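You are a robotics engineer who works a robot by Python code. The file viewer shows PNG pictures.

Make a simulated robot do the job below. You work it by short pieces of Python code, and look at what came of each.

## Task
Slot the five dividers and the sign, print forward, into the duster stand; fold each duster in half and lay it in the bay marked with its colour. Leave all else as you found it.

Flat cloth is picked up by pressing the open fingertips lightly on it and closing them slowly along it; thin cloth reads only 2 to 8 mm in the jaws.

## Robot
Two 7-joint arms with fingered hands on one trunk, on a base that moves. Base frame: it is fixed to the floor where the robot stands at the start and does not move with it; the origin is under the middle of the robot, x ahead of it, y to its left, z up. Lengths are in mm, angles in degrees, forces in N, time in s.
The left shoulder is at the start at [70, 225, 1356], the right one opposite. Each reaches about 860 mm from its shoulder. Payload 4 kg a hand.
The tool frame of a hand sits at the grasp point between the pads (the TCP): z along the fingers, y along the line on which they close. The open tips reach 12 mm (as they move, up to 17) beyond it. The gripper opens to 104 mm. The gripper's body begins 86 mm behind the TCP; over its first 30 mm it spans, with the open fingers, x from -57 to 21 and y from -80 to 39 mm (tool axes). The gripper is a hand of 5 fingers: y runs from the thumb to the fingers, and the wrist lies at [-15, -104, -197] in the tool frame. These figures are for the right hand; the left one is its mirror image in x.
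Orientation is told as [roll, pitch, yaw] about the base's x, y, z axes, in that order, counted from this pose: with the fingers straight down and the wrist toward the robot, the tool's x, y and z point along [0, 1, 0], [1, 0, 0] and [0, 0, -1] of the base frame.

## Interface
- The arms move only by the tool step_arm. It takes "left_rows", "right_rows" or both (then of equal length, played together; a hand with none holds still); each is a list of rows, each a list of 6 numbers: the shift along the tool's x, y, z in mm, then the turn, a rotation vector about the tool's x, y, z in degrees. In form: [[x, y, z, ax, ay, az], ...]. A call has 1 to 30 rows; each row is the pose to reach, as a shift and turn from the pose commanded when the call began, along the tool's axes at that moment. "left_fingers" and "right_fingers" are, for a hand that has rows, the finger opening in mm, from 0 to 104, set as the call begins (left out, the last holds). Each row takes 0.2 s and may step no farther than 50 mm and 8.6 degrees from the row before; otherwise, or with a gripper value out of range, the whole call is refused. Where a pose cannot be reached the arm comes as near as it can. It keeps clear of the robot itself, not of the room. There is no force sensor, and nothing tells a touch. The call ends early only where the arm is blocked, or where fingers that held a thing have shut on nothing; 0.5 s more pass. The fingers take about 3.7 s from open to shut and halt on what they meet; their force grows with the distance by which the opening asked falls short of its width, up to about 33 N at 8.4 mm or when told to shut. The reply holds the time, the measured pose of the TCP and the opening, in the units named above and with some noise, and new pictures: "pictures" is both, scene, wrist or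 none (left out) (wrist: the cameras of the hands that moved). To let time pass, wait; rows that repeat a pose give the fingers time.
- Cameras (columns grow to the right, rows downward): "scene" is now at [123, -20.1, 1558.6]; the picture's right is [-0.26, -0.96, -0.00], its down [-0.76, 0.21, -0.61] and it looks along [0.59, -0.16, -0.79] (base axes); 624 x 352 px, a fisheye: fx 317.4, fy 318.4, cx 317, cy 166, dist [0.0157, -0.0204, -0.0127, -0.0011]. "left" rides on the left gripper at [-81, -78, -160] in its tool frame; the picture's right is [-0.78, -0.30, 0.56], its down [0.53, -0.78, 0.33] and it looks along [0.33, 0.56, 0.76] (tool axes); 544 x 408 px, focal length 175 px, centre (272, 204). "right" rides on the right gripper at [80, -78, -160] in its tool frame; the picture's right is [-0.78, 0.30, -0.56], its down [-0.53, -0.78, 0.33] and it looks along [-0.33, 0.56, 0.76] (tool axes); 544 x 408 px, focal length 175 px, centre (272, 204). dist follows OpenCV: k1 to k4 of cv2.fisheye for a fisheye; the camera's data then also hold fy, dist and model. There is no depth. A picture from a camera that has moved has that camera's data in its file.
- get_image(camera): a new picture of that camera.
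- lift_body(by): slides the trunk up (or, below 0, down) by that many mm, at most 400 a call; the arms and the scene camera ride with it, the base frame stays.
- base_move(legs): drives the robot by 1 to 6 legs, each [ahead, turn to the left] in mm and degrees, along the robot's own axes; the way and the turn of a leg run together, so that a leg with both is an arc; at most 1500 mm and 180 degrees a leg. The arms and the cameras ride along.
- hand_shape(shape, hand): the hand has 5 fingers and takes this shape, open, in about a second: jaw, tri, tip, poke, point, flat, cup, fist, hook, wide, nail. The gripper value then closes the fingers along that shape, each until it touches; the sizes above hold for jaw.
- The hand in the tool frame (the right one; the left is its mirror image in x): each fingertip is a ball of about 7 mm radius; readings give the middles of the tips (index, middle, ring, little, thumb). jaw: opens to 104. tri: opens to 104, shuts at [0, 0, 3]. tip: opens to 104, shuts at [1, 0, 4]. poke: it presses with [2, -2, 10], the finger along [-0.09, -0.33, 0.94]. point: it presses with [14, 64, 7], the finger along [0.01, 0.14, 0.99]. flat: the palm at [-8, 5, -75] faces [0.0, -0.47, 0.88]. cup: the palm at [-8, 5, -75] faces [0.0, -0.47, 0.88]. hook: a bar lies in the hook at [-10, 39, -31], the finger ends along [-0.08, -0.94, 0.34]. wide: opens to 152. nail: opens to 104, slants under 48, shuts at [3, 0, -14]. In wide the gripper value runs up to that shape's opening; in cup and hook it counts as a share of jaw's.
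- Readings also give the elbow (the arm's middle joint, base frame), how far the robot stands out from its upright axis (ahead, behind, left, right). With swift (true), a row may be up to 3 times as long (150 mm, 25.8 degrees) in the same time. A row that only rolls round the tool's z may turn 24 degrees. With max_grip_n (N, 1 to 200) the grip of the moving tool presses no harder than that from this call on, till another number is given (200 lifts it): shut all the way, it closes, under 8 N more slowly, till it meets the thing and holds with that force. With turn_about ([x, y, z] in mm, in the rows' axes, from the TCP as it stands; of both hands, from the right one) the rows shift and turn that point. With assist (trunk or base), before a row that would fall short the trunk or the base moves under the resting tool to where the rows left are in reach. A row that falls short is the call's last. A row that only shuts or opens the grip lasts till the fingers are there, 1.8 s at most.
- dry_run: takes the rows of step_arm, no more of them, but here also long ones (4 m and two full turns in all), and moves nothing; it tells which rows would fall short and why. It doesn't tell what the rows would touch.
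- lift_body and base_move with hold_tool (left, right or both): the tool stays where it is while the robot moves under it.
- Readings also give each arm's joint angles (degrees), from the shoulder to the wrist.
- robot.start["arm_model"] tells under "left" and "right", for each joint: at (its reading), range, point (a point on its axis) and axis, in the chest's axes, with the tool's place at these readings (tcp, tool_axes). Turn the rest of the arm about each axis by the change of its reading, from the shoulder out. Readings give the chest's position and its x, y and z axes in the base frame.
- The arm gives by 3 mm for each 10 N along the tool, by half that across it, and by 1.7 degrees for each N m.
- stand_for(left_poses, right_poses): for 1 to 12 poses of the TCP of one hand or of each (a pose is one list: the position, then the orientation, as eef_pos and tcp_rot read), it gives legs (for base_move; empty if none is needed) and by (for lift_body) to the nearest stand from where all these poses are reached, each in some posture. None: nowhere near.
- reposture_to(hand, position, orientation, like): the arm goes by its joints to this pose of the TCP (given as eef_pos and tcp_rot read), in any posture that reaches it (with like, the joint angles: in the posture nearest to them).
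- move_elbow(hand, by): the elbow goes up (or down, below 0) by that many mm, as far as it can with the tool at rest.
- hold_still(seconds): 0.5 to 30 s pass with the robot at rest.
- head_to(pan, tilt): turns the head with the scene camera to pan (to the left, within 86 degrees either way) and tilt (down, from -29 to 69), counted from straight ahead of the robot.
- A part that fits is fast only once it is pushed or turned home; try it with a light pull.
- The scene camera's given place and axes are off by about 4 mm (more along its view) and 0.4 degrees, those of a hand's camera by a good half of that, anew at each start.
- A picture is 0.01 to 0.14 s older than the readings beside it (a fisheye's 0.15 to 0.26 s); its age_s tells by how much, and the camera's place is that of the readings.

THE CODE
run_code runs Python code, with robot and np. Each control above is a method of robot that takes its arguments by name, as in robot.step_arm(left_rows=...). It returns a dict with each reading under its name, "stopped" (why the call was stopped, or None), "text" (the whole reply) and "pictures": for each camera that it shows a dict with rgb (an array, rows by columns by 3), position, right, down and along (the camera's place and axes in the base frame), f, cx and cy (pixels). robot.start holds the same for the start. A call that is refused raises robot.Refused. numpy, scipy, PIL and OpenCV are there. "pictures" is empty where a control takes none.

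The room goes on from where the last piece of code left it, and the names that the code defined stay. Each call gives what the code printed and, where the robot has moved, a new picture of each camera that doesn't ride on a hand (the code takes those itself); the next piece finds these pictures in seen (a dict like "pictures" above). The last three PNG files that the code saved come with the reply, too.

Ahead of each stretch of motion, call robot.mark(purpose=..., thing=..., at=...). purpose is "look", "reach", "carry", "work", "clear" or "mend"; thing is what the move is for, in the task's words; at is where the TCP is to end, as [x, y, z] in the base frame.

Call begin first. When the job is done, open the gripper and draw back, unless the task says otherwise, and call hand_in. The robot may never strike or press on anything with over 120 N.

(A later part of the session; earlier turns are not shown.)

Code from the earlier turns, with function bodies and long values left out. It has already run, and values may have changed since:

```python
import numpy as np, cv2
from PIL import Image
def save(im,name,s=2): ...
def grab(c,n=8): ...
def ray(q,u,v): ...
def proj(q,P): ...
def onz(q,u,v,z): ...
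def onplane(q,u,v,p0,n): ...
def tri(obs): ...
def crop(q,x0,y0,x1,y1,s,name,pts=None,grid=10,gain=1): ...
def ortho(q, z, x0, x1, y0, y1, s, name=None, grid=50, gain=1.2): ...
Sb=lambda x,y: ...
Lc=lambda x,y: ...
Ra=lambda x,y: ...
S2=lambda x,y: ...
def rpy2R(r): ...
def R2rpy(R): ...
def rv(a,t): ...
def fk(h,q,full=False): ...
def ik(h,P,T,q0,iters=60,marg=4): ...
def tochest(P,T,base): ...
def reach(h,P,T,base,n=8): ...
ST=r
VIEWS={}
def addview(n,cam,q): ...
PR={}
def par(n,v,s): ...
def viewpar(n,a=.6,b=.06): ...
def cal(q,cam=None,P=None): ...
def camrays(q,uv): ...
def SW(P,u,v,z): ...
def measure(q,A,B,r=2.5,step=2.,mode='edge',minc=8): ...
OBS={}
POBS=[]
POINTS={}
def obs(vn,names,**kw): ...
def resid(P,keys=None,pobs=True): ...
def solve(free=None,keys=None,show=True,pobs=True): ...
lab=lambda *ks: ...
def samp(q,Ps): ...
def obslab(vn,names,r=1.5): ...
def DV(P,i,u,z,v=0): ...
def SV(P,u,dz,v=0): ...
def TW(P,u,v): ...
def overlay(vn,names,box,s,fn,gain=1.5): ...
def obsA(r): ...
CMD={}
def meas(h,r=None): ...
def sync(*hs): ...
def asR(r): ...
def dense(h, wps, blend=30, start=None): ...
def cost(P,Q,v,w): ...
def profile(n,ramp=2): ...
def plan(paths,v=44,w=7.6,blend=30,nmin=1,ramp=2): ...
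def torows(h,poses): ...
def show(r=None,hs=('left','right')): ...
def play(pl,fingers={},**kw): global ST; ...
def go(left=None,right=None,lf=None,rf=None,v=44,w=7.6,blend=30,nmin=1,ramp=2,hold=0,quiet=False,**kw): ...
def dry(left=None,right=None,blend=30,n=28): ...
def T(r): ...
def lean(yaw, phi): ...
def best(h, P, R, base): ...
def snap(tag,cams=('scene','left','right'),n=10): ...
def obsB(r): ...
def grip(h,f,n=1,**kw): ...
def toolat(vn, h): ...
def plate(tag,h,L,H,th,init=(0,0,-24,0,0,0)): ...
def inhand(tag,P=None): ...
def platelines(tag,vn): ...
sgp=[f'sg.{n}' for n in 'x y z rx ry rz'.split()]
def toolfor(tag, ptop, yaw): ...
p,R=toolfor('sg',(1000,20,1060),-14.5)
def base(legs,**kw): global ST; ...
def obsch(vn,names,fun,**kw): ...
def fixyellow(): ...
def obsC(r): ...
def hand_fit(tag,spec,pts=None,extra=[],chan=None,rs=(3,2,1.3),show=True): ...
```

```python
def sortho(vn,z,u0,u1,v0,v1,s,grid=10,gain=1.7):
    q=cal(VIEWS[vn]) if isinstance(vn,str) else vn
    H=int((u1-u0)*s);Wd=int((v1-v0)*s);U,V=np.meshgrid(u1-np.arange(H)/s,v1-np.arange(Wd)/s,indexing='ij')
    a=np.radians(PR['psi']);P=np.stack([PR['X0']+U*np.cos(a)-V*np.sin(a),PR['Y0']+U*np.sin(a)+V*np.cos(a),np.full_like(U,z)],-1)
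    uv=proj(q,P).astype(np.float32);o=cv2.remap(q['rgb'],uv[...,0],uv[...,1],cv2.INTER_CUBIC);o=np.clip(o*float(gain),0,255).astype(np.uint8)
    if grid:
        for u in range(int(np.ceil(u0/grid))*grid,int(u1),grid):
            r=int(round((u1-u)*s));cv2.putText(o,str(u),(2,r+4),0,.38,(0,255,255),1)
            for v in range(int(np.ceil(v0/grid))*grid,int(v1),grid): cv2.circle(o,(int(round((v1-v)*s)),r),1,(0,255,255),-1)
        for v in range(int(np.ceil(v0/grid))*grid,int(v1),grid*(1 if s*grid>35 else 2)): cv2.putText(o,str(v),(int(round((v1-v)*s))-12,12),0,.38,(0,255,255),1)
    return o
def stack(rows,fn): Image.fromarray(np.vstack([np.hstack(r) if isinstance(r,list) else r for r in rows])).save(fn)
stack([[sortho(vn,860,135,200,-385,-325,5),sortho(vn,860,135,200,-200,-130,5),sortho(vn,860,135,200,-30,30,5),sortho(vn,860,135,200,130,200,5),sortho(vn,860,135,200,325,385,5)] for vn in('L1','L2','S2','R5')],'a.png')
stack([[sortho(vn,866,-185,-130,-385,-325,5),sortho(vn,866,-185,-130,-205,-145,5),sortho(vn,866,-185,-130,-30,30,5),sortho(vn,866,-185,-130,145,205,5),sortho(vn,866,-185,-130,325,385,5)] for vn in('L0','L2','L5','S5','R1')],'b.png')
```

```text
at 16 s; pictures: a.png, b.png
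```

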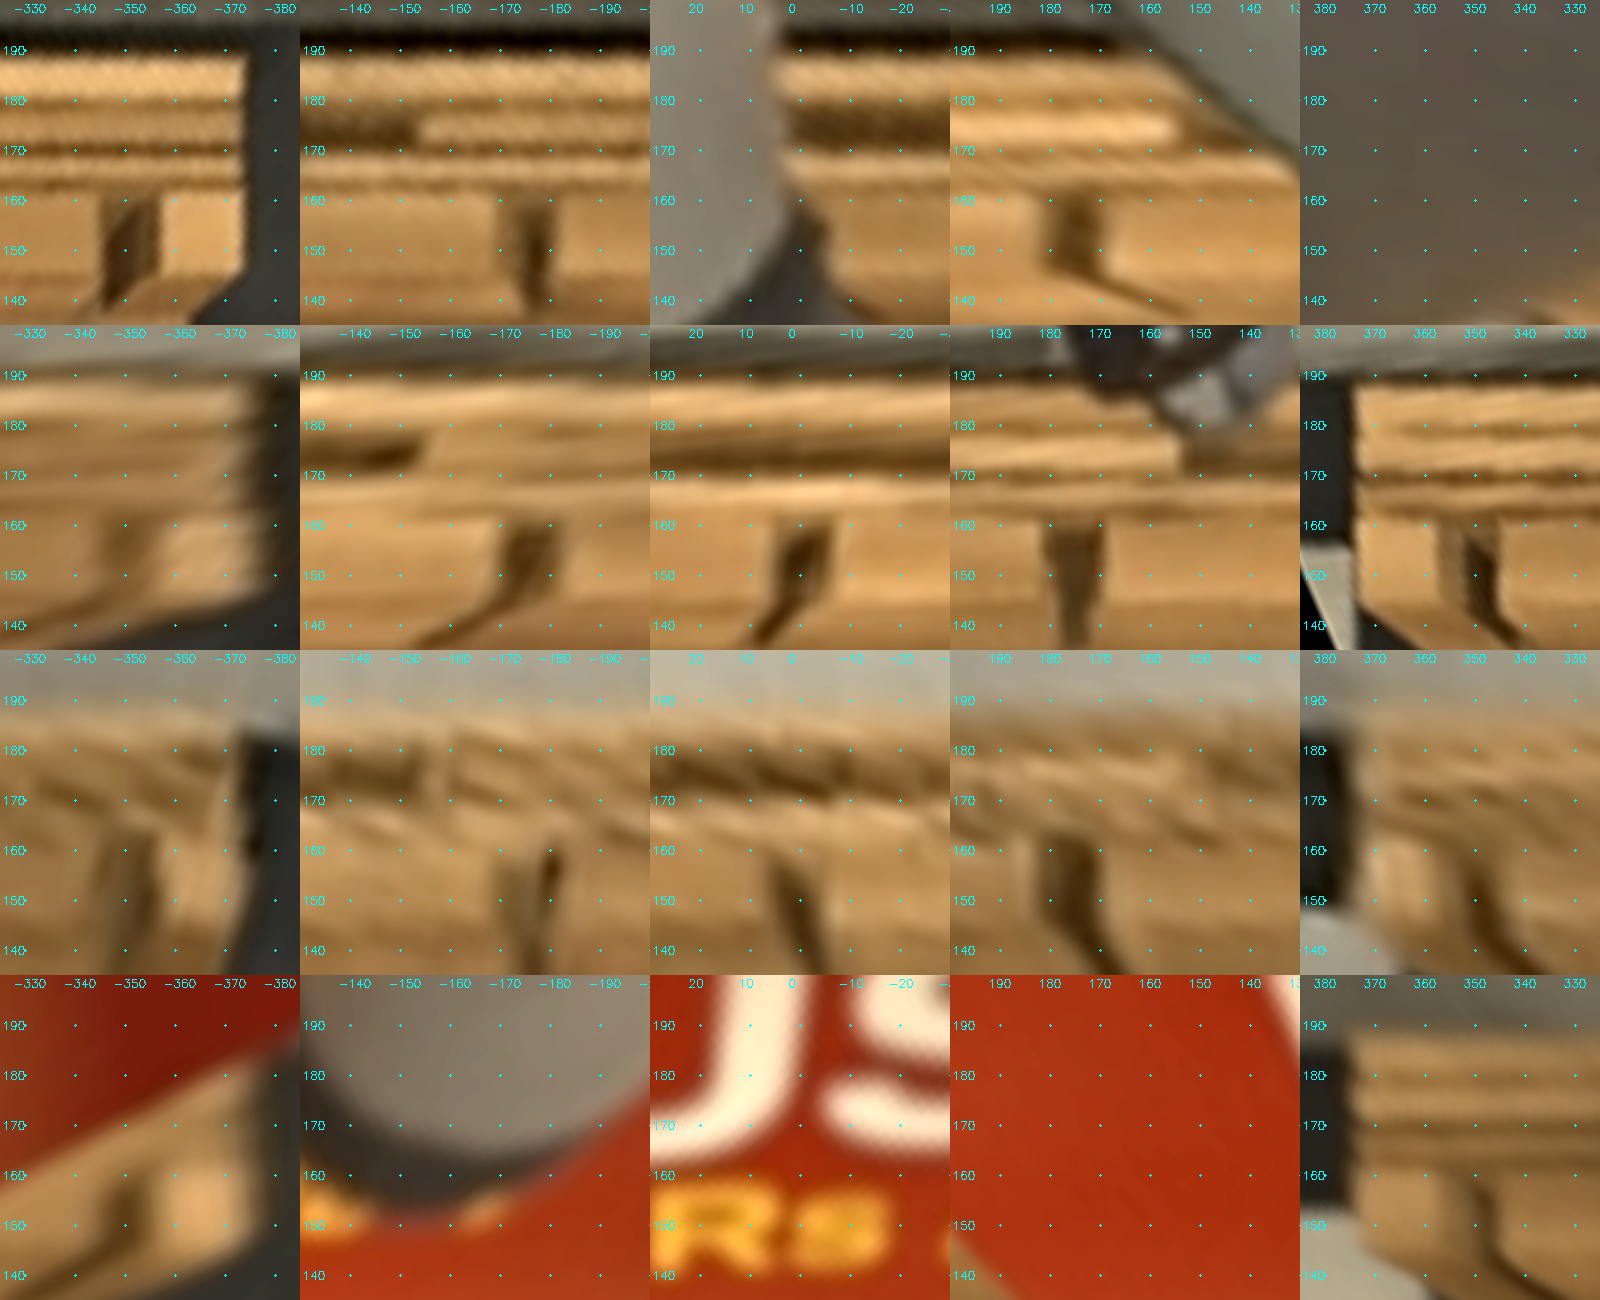

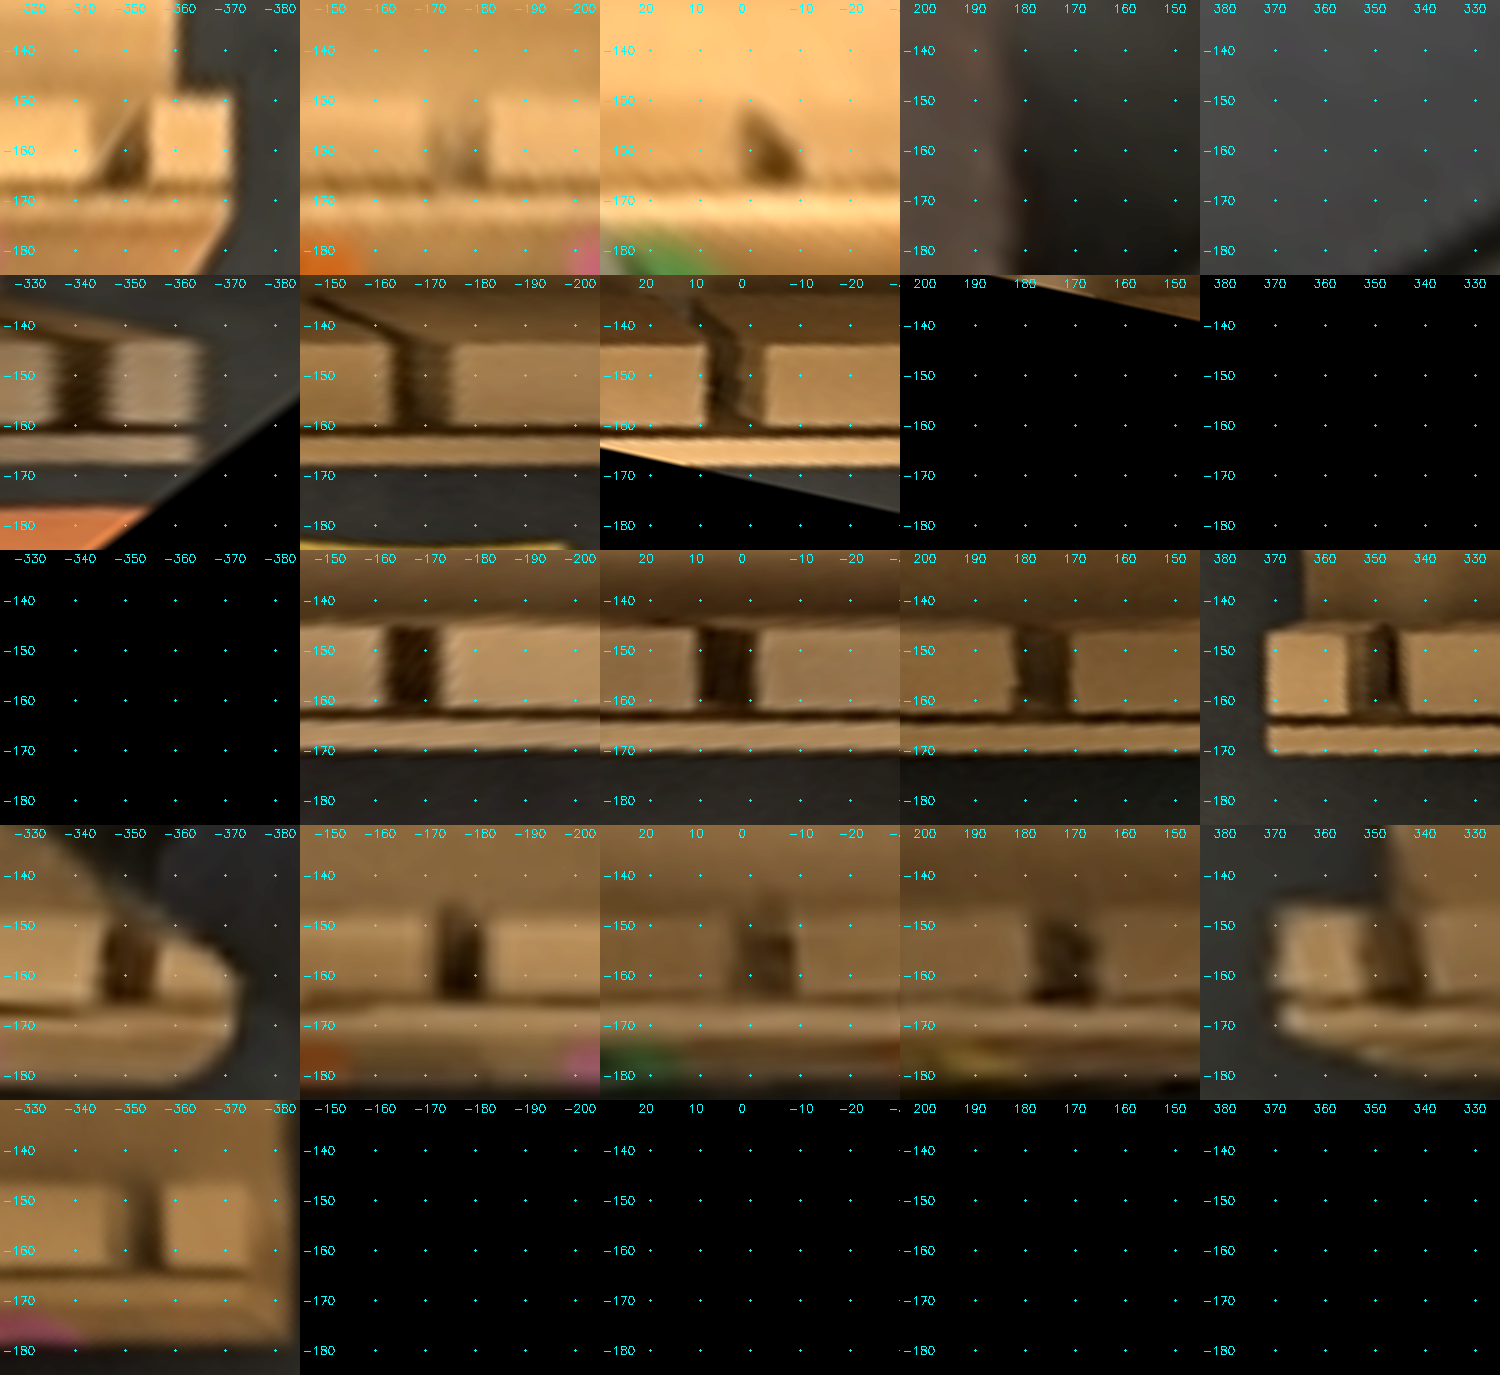

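```python
UG=174.6
p,R=toolfor('sg5',SW(PR,UG,0,868+128.5),PR['psi']);print(p,R2rpy(R))
dry(right=[(p+[0,0,25],R),(p,R),(p-[0,0,38],R)])
go(right=[(p+[-10,0,25],R),(p,R)],v=28,blend=15)
snap(6)
plate('sg6','right','sL','sH','sth',[PR['sg5.'+n] for n in 'x y z rx ry rz'.split()])
def platereport(tag,vn):
    W=platelines(tag,vn);a=np.radians(PR['psi']);Rz=rv([0,0,1],-PR['psi'])
    f=lambda X:(Rz@(X-[PR['X0'],PR['Y0'],0])).round(1)
    print('stand frame: bottom +end',f(W(PR,1,0,1)),'bottom -end',f(W(PR,-1,0,1)),'top mid',f(W(PR,0,0,0)))
for v in('R6','L6','S6'):platelines('sg6',v)
overlay('R6','R6topf R6bott R6pt R6mt',(60,80,400,360),4.5,'a.png')
overlay('L6','L6topf L6bott L6pf L6pt',(220,0,380,240),6,'b.png')
overlay('S6','S6topf S6bott S6pt S6mt',(160,100,340,210),8,'c.png')
```

```text
[1080.24351747  193.20065075  973.83537242] [ 2.23069165 -5.94168188  8.67369055]
6 rows: every row is in reach
right fingertips at the last pose, as now bent (base frame): [[1083.0, 200.0, 932.0], [1085.0, 184.0, 933.0], [1085.0, 167.0, 935.0], [1085.0, 151.0, 948.0], [1071.0, 192.0, 933.0]]
right [1080.0, 193.5, 973.8] [2.0, -5.9, 8.6] open 0.0 q [46.4, -1.7, -50.3, 63.8, -0.2, -69.6, 56.3] elb [797.0, -110.0, 1137.0] err [-0.2  0.3 -0. ]
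t 18.0 chest [438.9, 0.5, 1354.7] stopped None
at 18 s; pictures: scene, a.png, b.png, c.png
```

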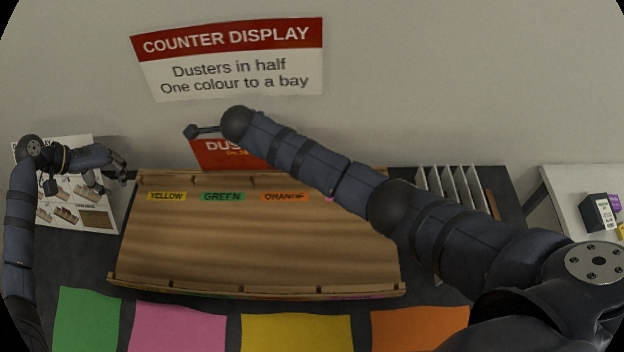

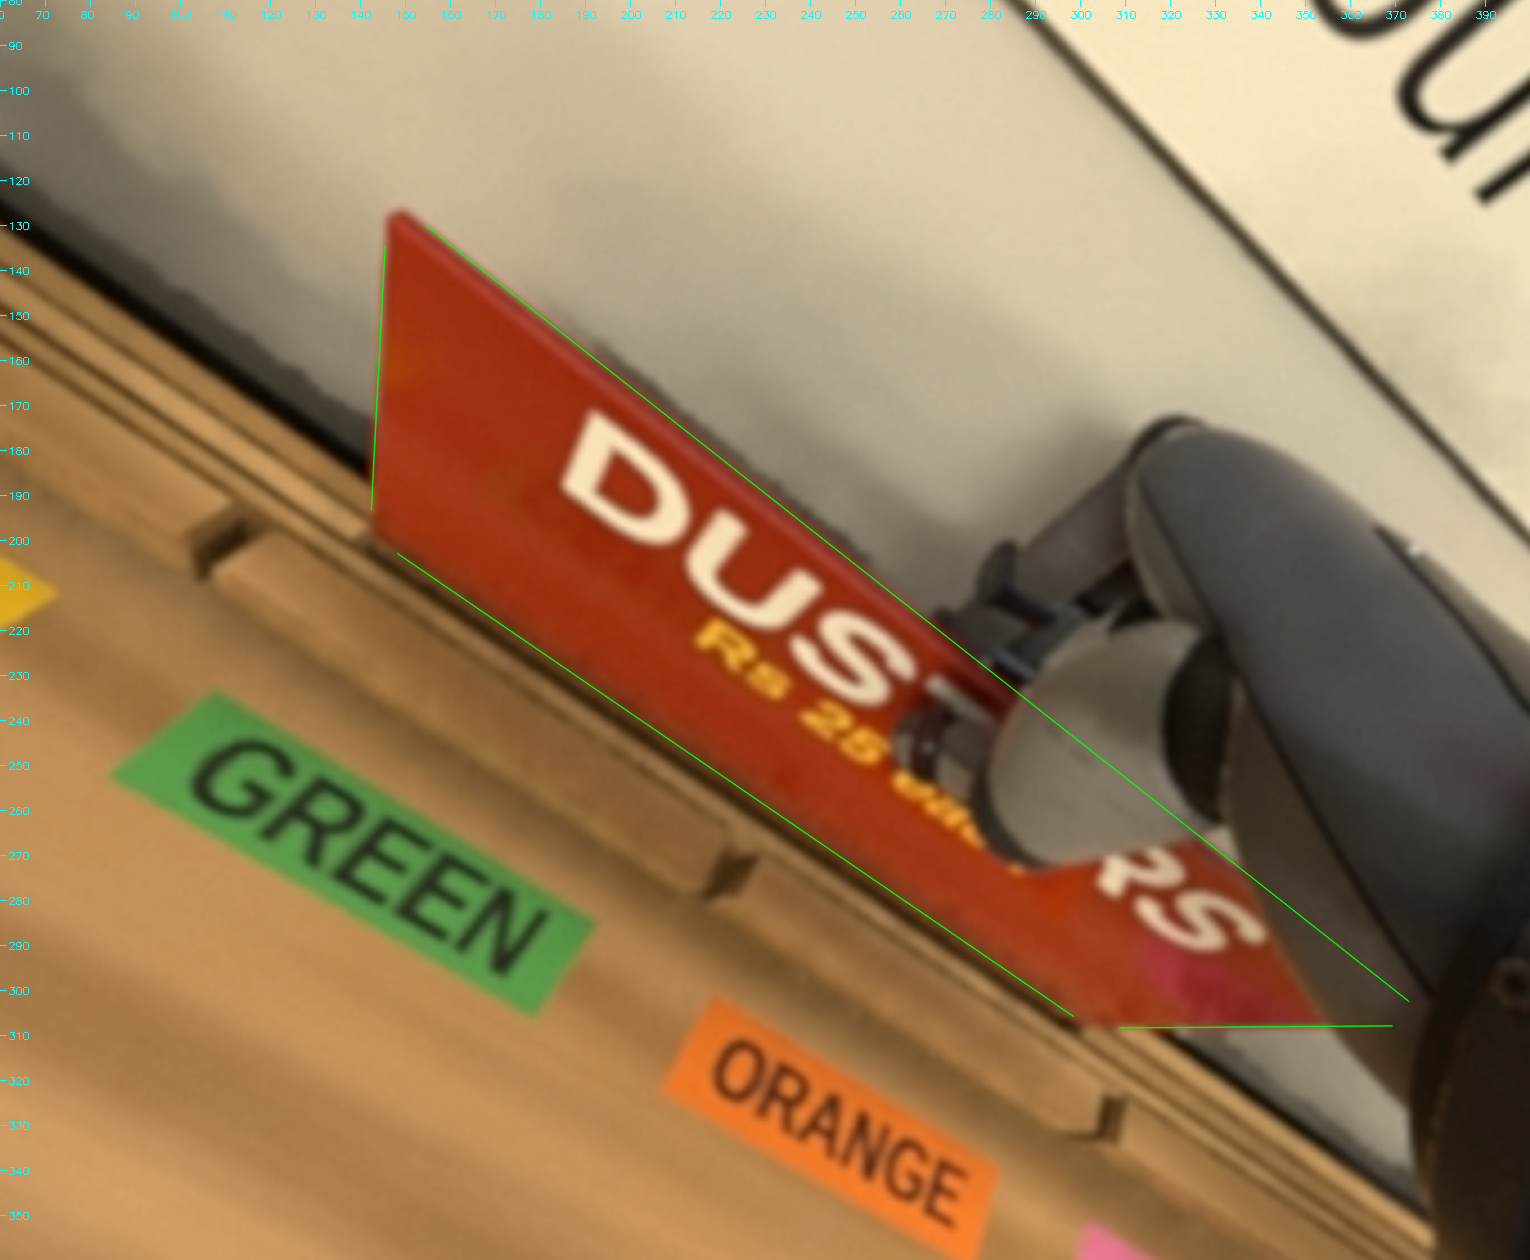

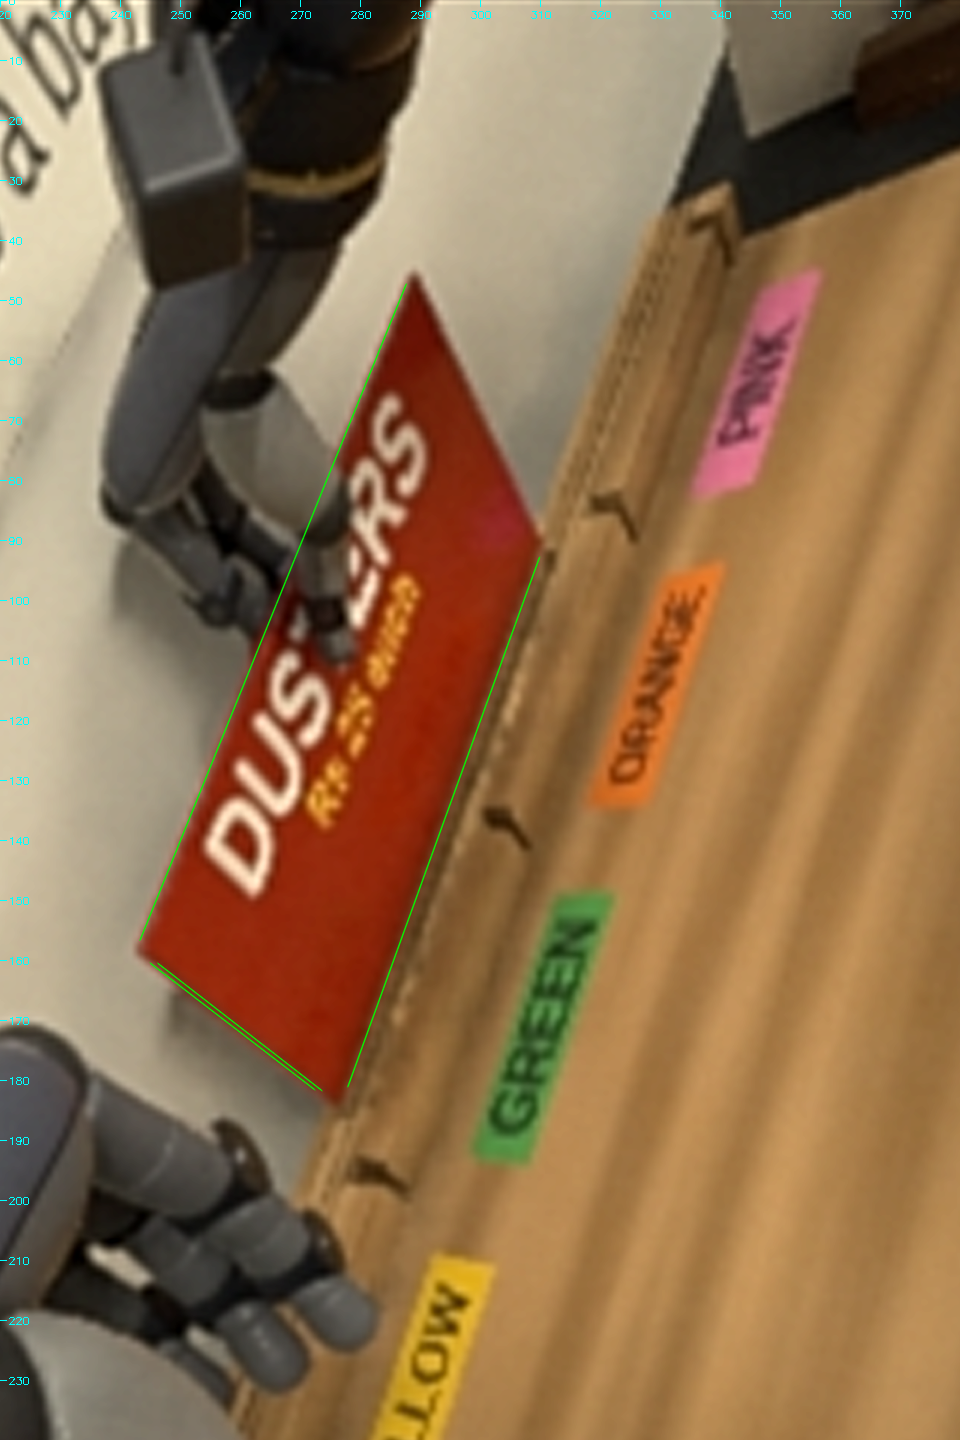

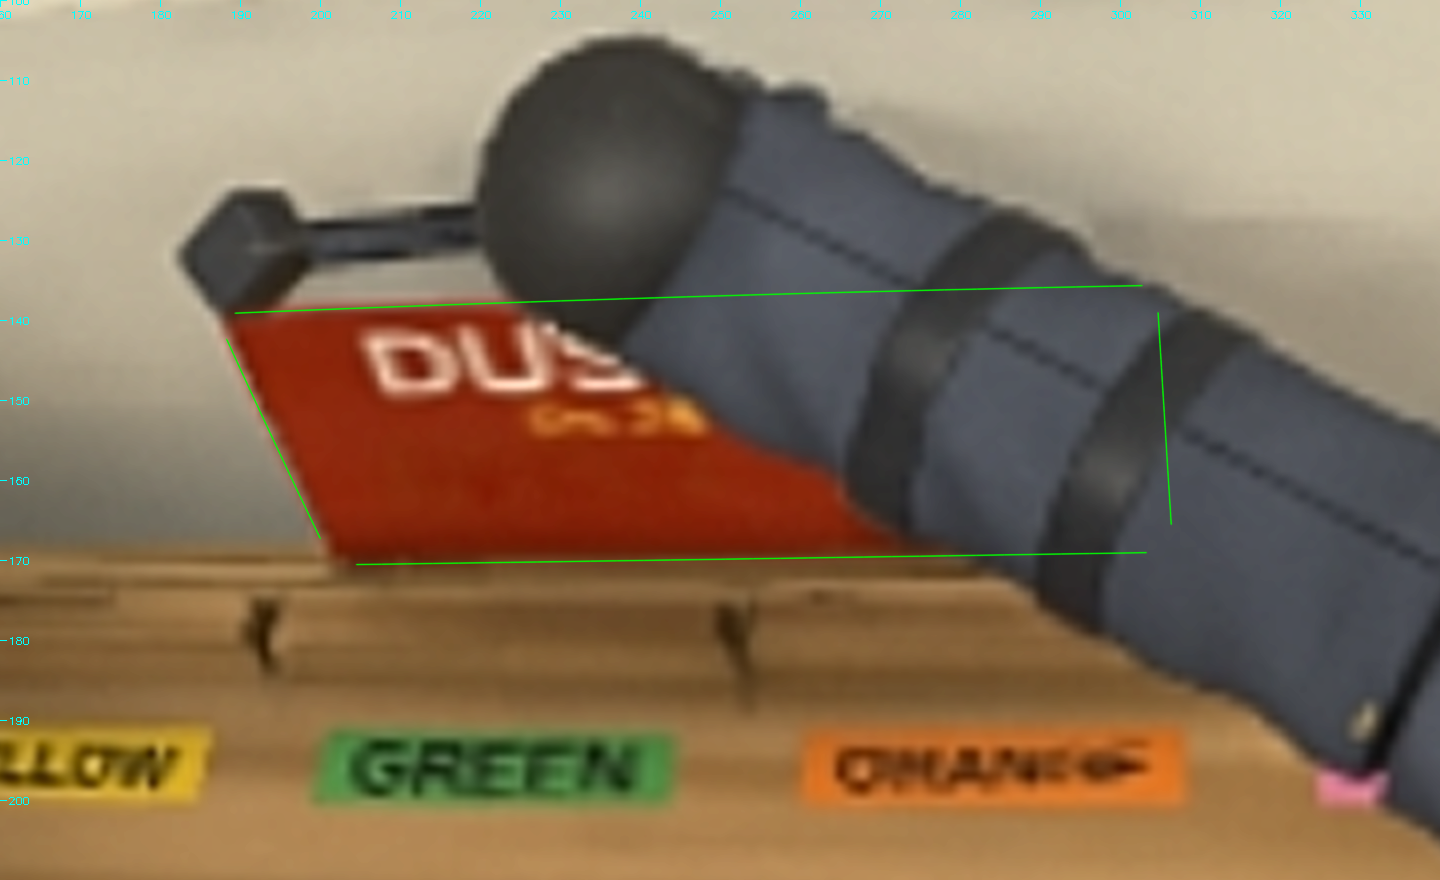

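```python
def obsD(r):
    obslab('R6',lab(1,2),r);obs('R6','lab3r lab3n lab3l',r=r,minc=4)
    obslab('L6',lab(0,1,2),r);obs('L6','lab3r sideL:0:.85 sideR:.4:1',r=r,minc=4)
    obslab('S6',lab(1,2),r);obs('S6','lab3l lab3r sideL',r=r,minc=4)
obsD(2);obsD(1.5)
hand_fit('sg6',{'R6':'topf:.65:1 bott pt mt:.4:1','L6':'topf:.62:1 bott pf mt','S6':'bott:.4:1 pt topf:.75:.95'},rs=(1.5,1.2))
def active(vns,tags=()):
    names=[n for n in PR if n.split('_')[0] in vns]+[f'{t}.{n}' for t in tags for n in 'x y z rx ry rz'.split()]
    return solve(names,keys=[k for k in OBS if k[0] in vns],show=False)
solve(show=False);print({k:round(PR[k],2) for k in('X0','Y0','psi','zf','sH','pitch')},[round(PR['sg6.'+n],2) for n in 'x y z rx ry rz'.split()])
platereport('sg6','R6');platereport('sg6','L6')
stack([sortho('R6',860,135,200,-200,200,4.5),sortho('L6',860,135,200,-200,200,4.5),sortho('L2',860,-185,-130,-380,20,4.5),sortho('L5',860,-185,-130,-20,380,4.5)],'a.png')
```

```text
bad: [(('R6', 'R6bott'), -0.57, 0.27), (('L6', 'L6bott'), 0.65, 0.11), (('L6', 'L6mt'), 0.49, 0.19), (('S6', 'S6bott'), 0.39, 0.53)]
{'sg6.x': (-1.82, 0.32), 'sg6.y': (0.76, 0.25), 'sg6.z': (-22.56, 0.34), 'sg6.rx': (6.42, 0.15), 'sg6.ry': (-2.87, 0.19), 'sg6.rz': (8.24, 0.08)}
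{'X0': 903.7, 'Y0': 188.66, 'psi': 0.49, 'zf': 832.67, 'sH': 126.56, 'pitch': 175.35} [-1.99, 1.0, -21.66, 6.6, -2.82, 8.21]
stand frame: bottom +end [172.9 148.9 868.2] bottom -end [ 172.9 -149.3  870.9] top mid [174.8   1.  996.1]
stand frame: bottom +end [173.7 148.5 867.6] bottom -end [ 173.7 -149.7  870. ] top mid [1.755e+02 4.000e-01 9.954e+02]
at 18 s; pictures: a.png
```

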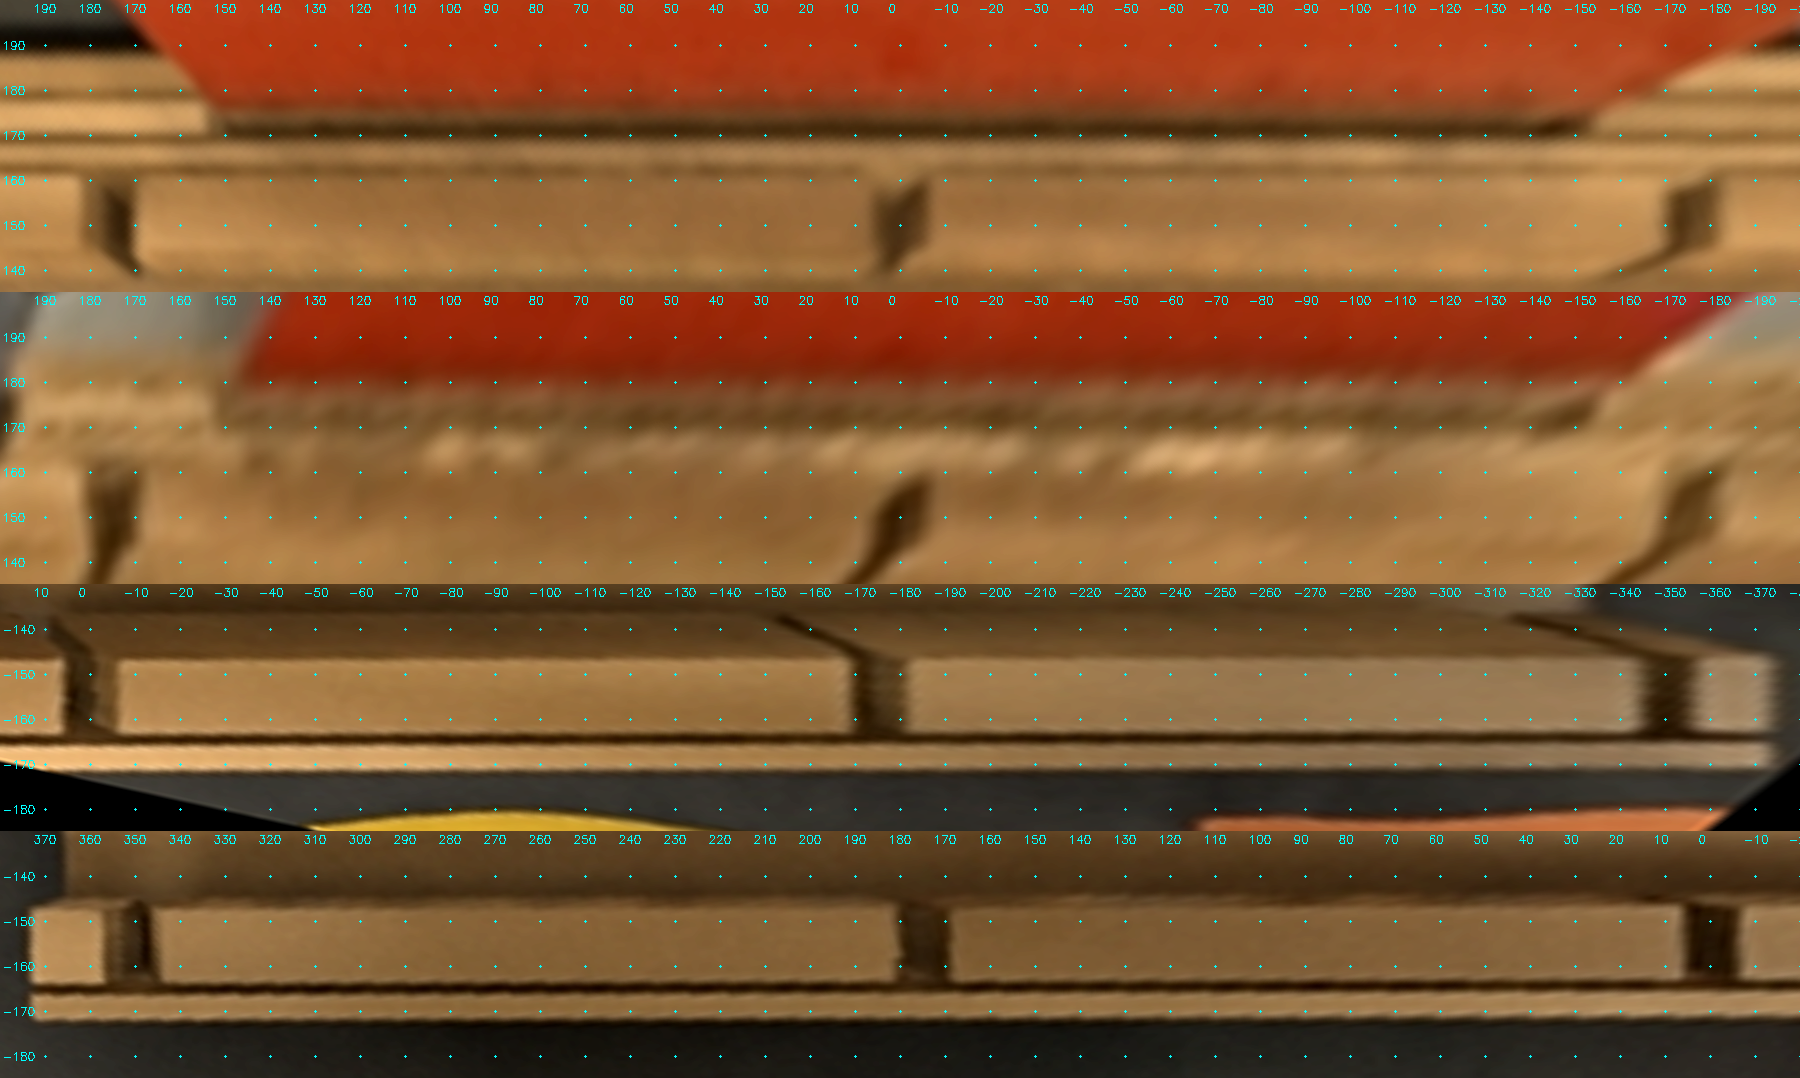

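```python
p0,R=CMD['right']
R=rv([1,0,0],0.3)@R
go(right=[(p0+[0.8,0,-18],R)],v=7)
snap(7,('right','left'),6)
plate('sg7','right','sL','sH','sth',[PR['sg6.'+n] for n in 'x y z rx ry rz'.split()])
for v in('R7','L7'):platelines('sg7',v)
overlay('R7','R7topf R7bott R7pt R7mt',(60,80,400,360),4.5,'a.png')
overlay('L7','L7topf L7bott L7pf L7pt',(220,0,380,240),5,'b.png')
```

```text
right [1080.9, 191.5, 957.2] [2.5, -6.0, 8.4] open 0.0 q [47.1, -0.5, -54.2, 61.7, 1.7, -66.7, 59.8] elb [801.0, -115.0, 1139.0] err [-0.1 -1.7  1.4]
t 19.4 chest [438.5, -0.3, 1355.3] stopped None
at 19 s; pictures: scene, a.png, b.png
```

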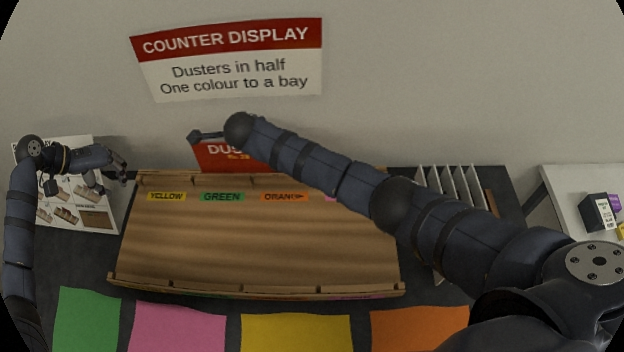

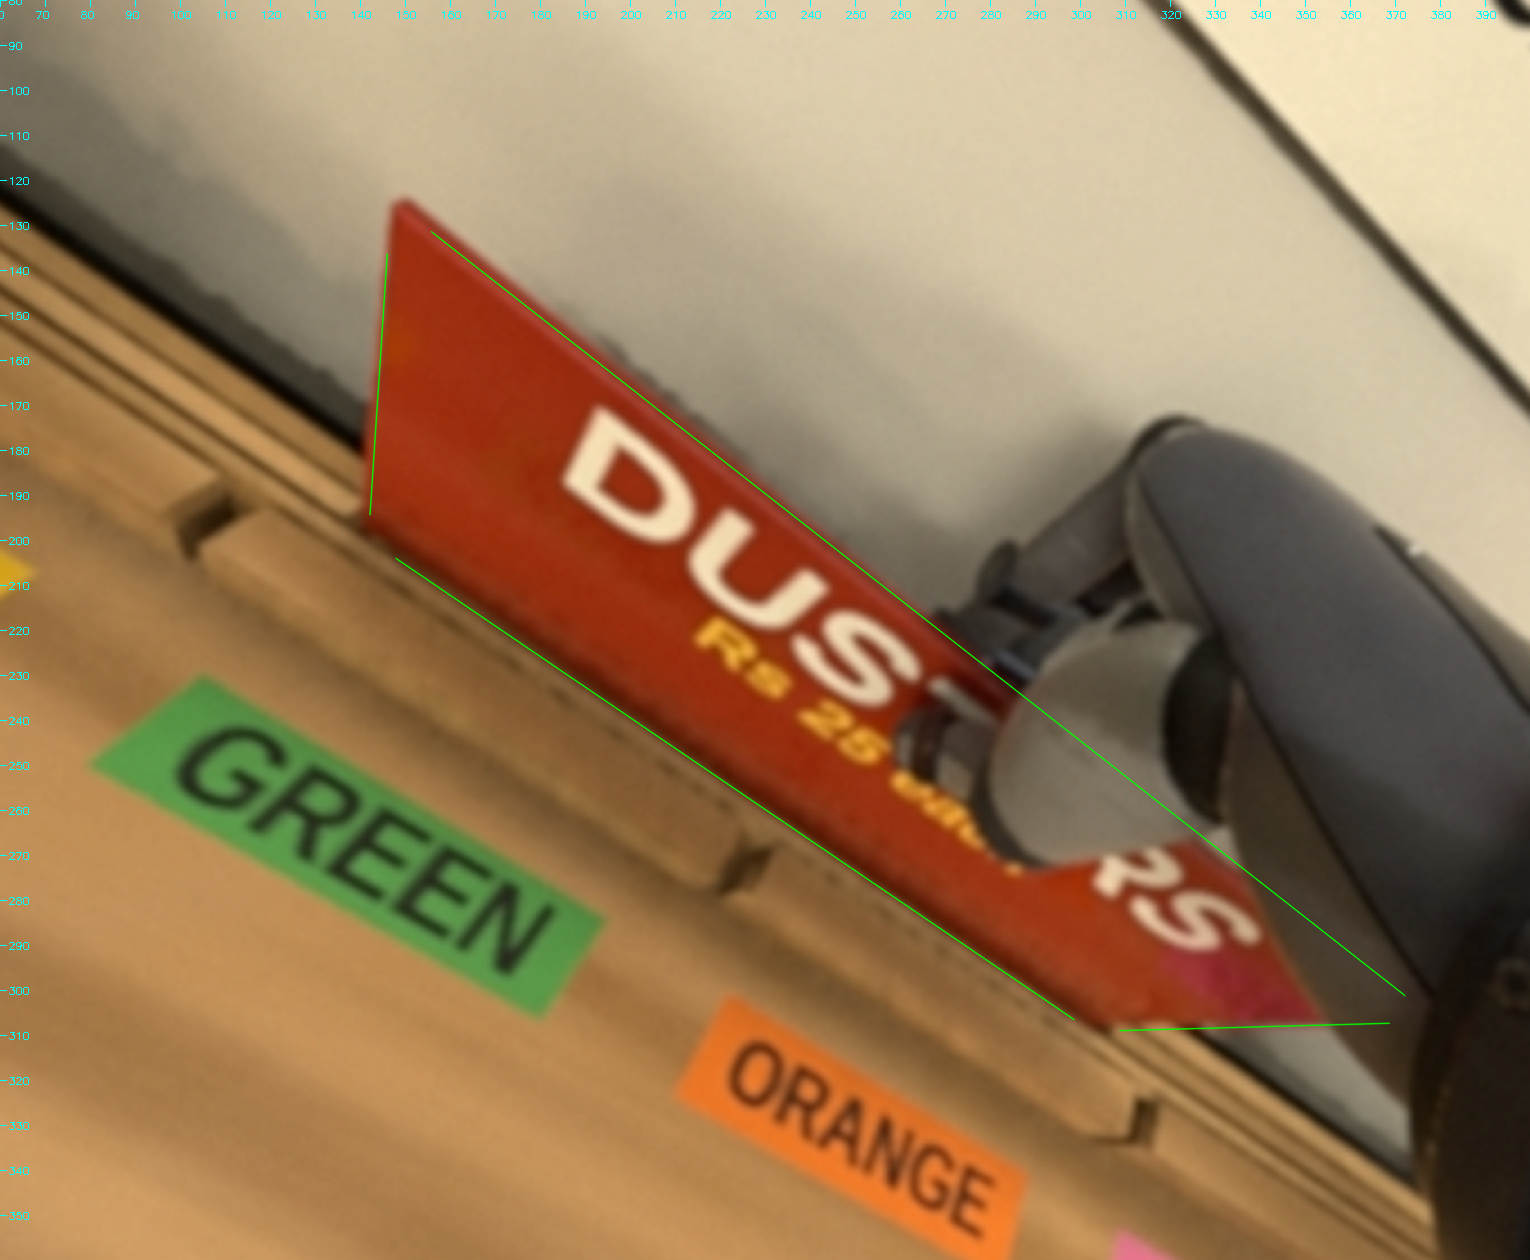

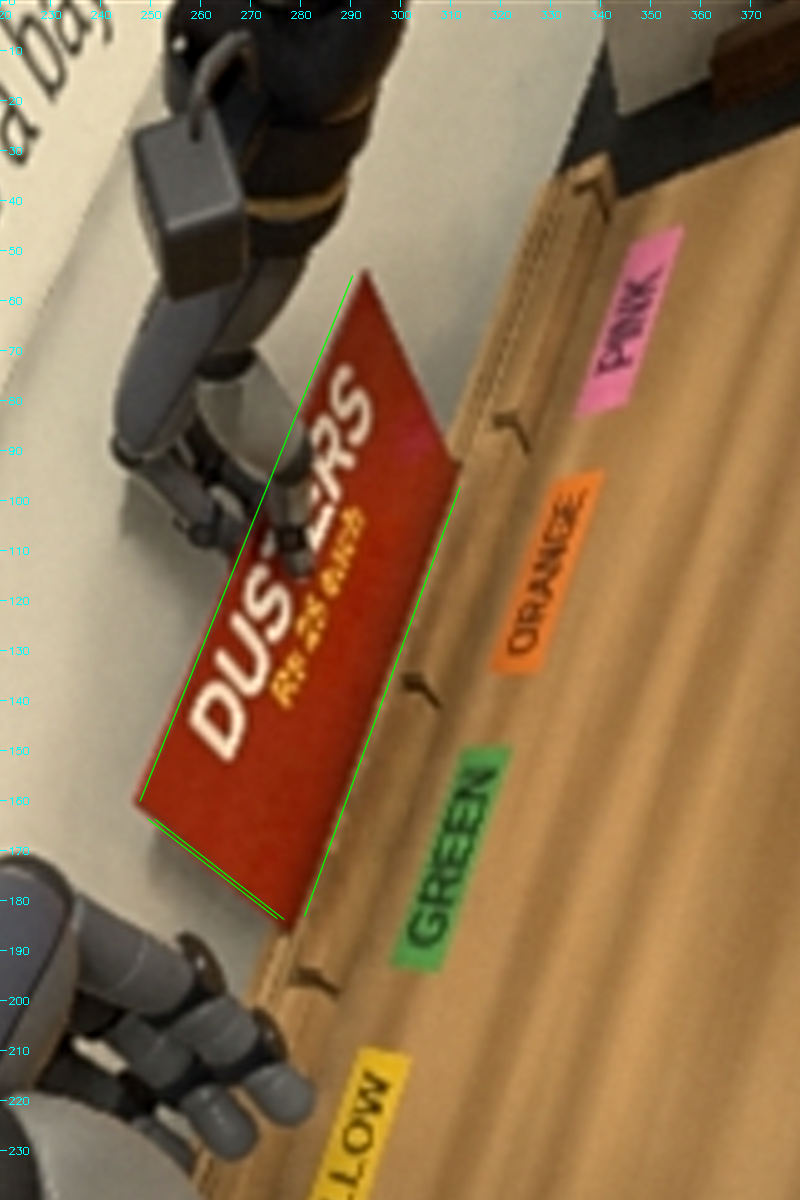

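```python
obslab('R7',lab(1,2),1.5);obslab('L7',lab(0,1,2),1.5)
hand_fit('sg7',{'R7':'topf:.65:1 pt mt:.3:.8','L7':'topf:.62:1 topf:0:.3 pf mt'},rs=(3,2,1.2))
active(['R7','L7'],['sg7']);print([round(PR['sg7.'+n],2) for n in 'x y z rx ry rz'.split()])
platereport('sg7','R7');platereport('sg7','L7')
crop(VIEWS['R7'],115,170,175,225,12,'a.png',gain=1.7);crop(VIEWS['R7'],280,280,340,335,12,'b.png',gain=1.7)
Image.fromarray(np.hstack([np.array(Image.open('a.png')),np.array(Image.open('b.png'))])).save('a.png')
stack([sortho('R7',860,135,200,-200,200,4.5),sortho('L7',860,135,200,-200,200,4.5)],'b.png')
```

```text
bad: [(('R7', 'R7mt'), -0.14, 0.53)]
{'sg7.x': (-3.25, 0.31), 'sg7.y': (0.48, 0.36), 'sg7.z': (-21.94, 0.46), 'sg7.rx': (6.2, 0.35), 'sg7.ry': (-0.9, 0.15), 'sg7.rz': (8.05, 0.09)}
[-3.31, 0.42, -22.16, 6.2, -0.93, 8.02]
stand frame: bottom +end [173.5 150.6 858.5] bottom -end [ 174.  -147.4  848.6] top mid [175.   -2.6 980.1]
stand frame: bottom +end [174.5 150.1 857.7] bottom -end [ 175.1 -147.9  847.6] top mid [175.9  -3.2 979.1]
at 19 s; pictures: a.png, b.png
```

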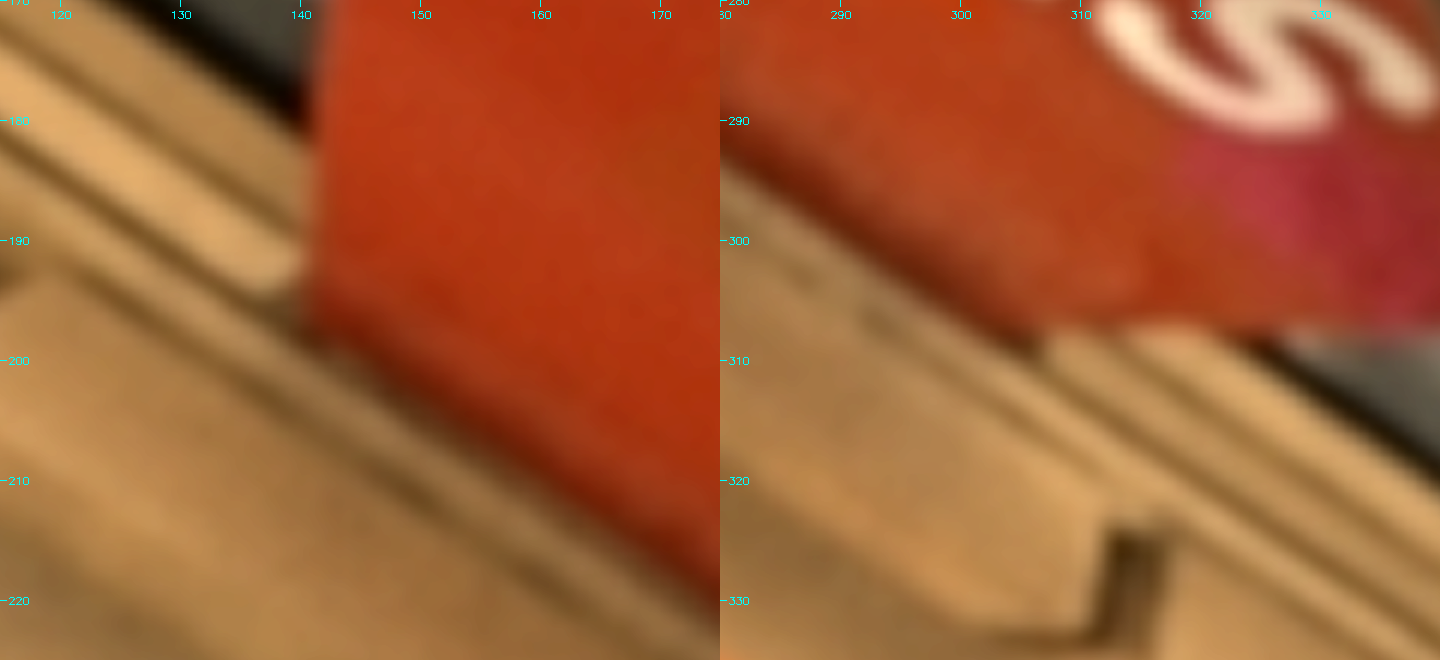

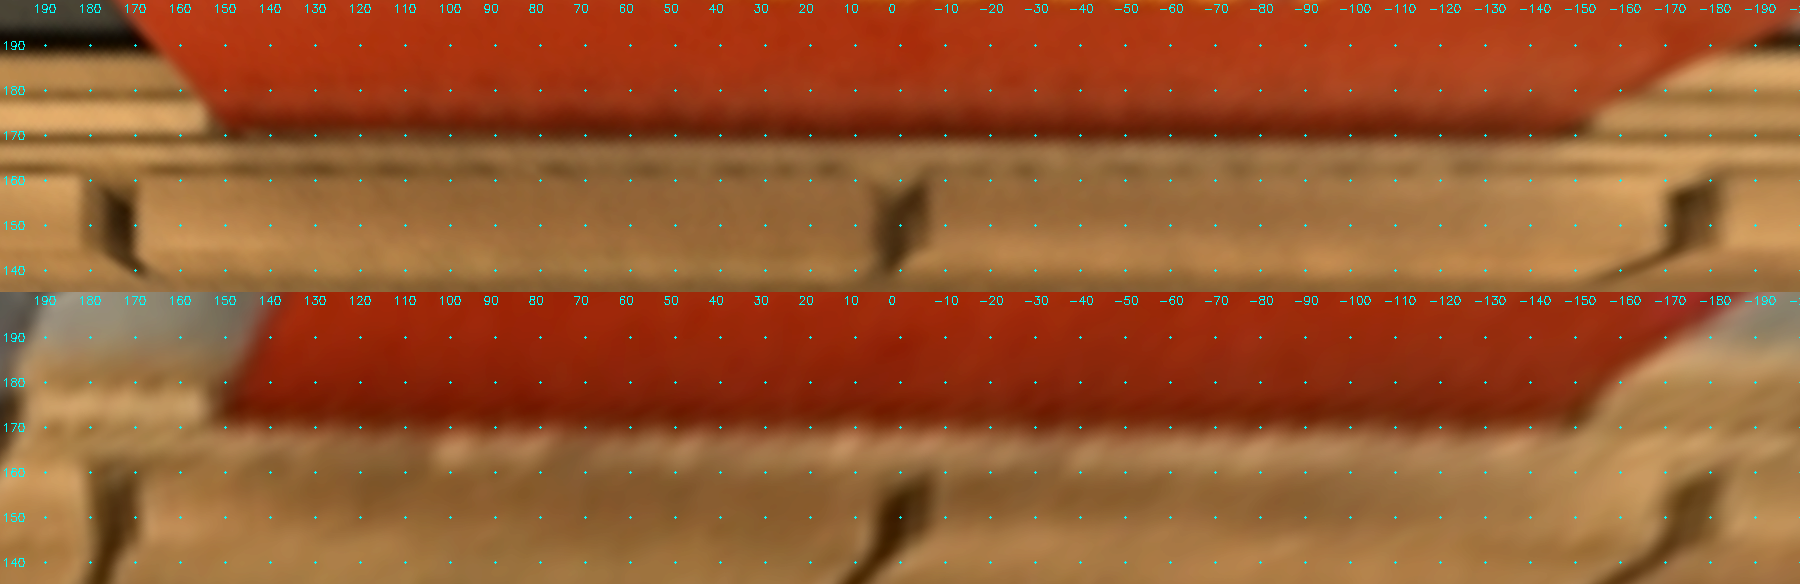

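```python
p,R=toolfor('sg7',SW(PR,174.4,-0.5,981.5),PR['psi']);print(p,R2rpy(R))
go(right=[(p,R),(p-[0,0,10],R)],v=4,w=1.2,blend=2)
def check(tag,prev,n,spec,labs,rs=(3,2,1.2),h='right',dims=('sL','sH','sth')):
    cams=[{'R':'right','L':'left','S':'scene'}[c] for c in spec];snap(n,cams,6)
    plate(tag,h,*dims,[PR[prev+'.'+k] for k in 'x y z rx ry rz'.split()])
    sp={c+str(n):s for c,s in spec.items()}
    for c,l in labs.items(): obslab(c+str(n),l,1.5)
    hand_fit(tag,sp,rs=rs,show=False);active(list(sp),[tag]);print([round(PR[tag+'.'+k],2) for k in 'x y z rx ry rz'.split()])
    r=resid(PR,[k for k in OBS if k[0] in sp]);print('bad',[(k,round(float(np.mean(v)),2),round(float(np.std(v)),2)) for k,v in r.items() if np.sqrt(np.mean(v**2))>.5])
    for v in sp: platereport(tag,v)
spec={'R':'topf:.65:1 pt:0:.8 mt:.3:.7','L':'topf:.62:1 topf:0:.3 pf:0:.8 mt:0:.8'};labs={'R':lab(1,2),'L':lab(0,1,2)}
check('sg8','sg7',8,spec,labs)
overlay('R8','R8topf R8bott R8pt R8mt',(60,80,400,360),4,'a.png')
```

```text
[1079.55214683  193.41445266  959.45165732] [ 0.49814985 -6.24363719  8.49125381]
right [1080.6, 189.2, 952.3] [0.6, -6.2, 8.1] open 0.0 q [47.3, -1.3, -54.8, 60.1, 0.3, -67.2, 60.0] elb [800.0, -110.0, 1140.0] err [ 1.  -4.2  2.8]
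t 20.9 chest [437.9, -1.4, 1355.3] stopped None
[-4.57, 0.22, -18.12, 7.14, 1.47, 7.62]
bad [(('L8', 'lab1n'), -0.55, 0.31)]
stand frame: bottom +end [171.7 148.9 850.9] bottom -end [ 172.8 -149.   838.4] top mid [174.9  -5.3 971.1]
stand frame: bottom +end [172.9 148.3 850.1] bottom -end [ 173.6 -149.6  837.6] top mid [175.8  -5.9 970.3]
at 21 s; pictures: scene, a.png
```

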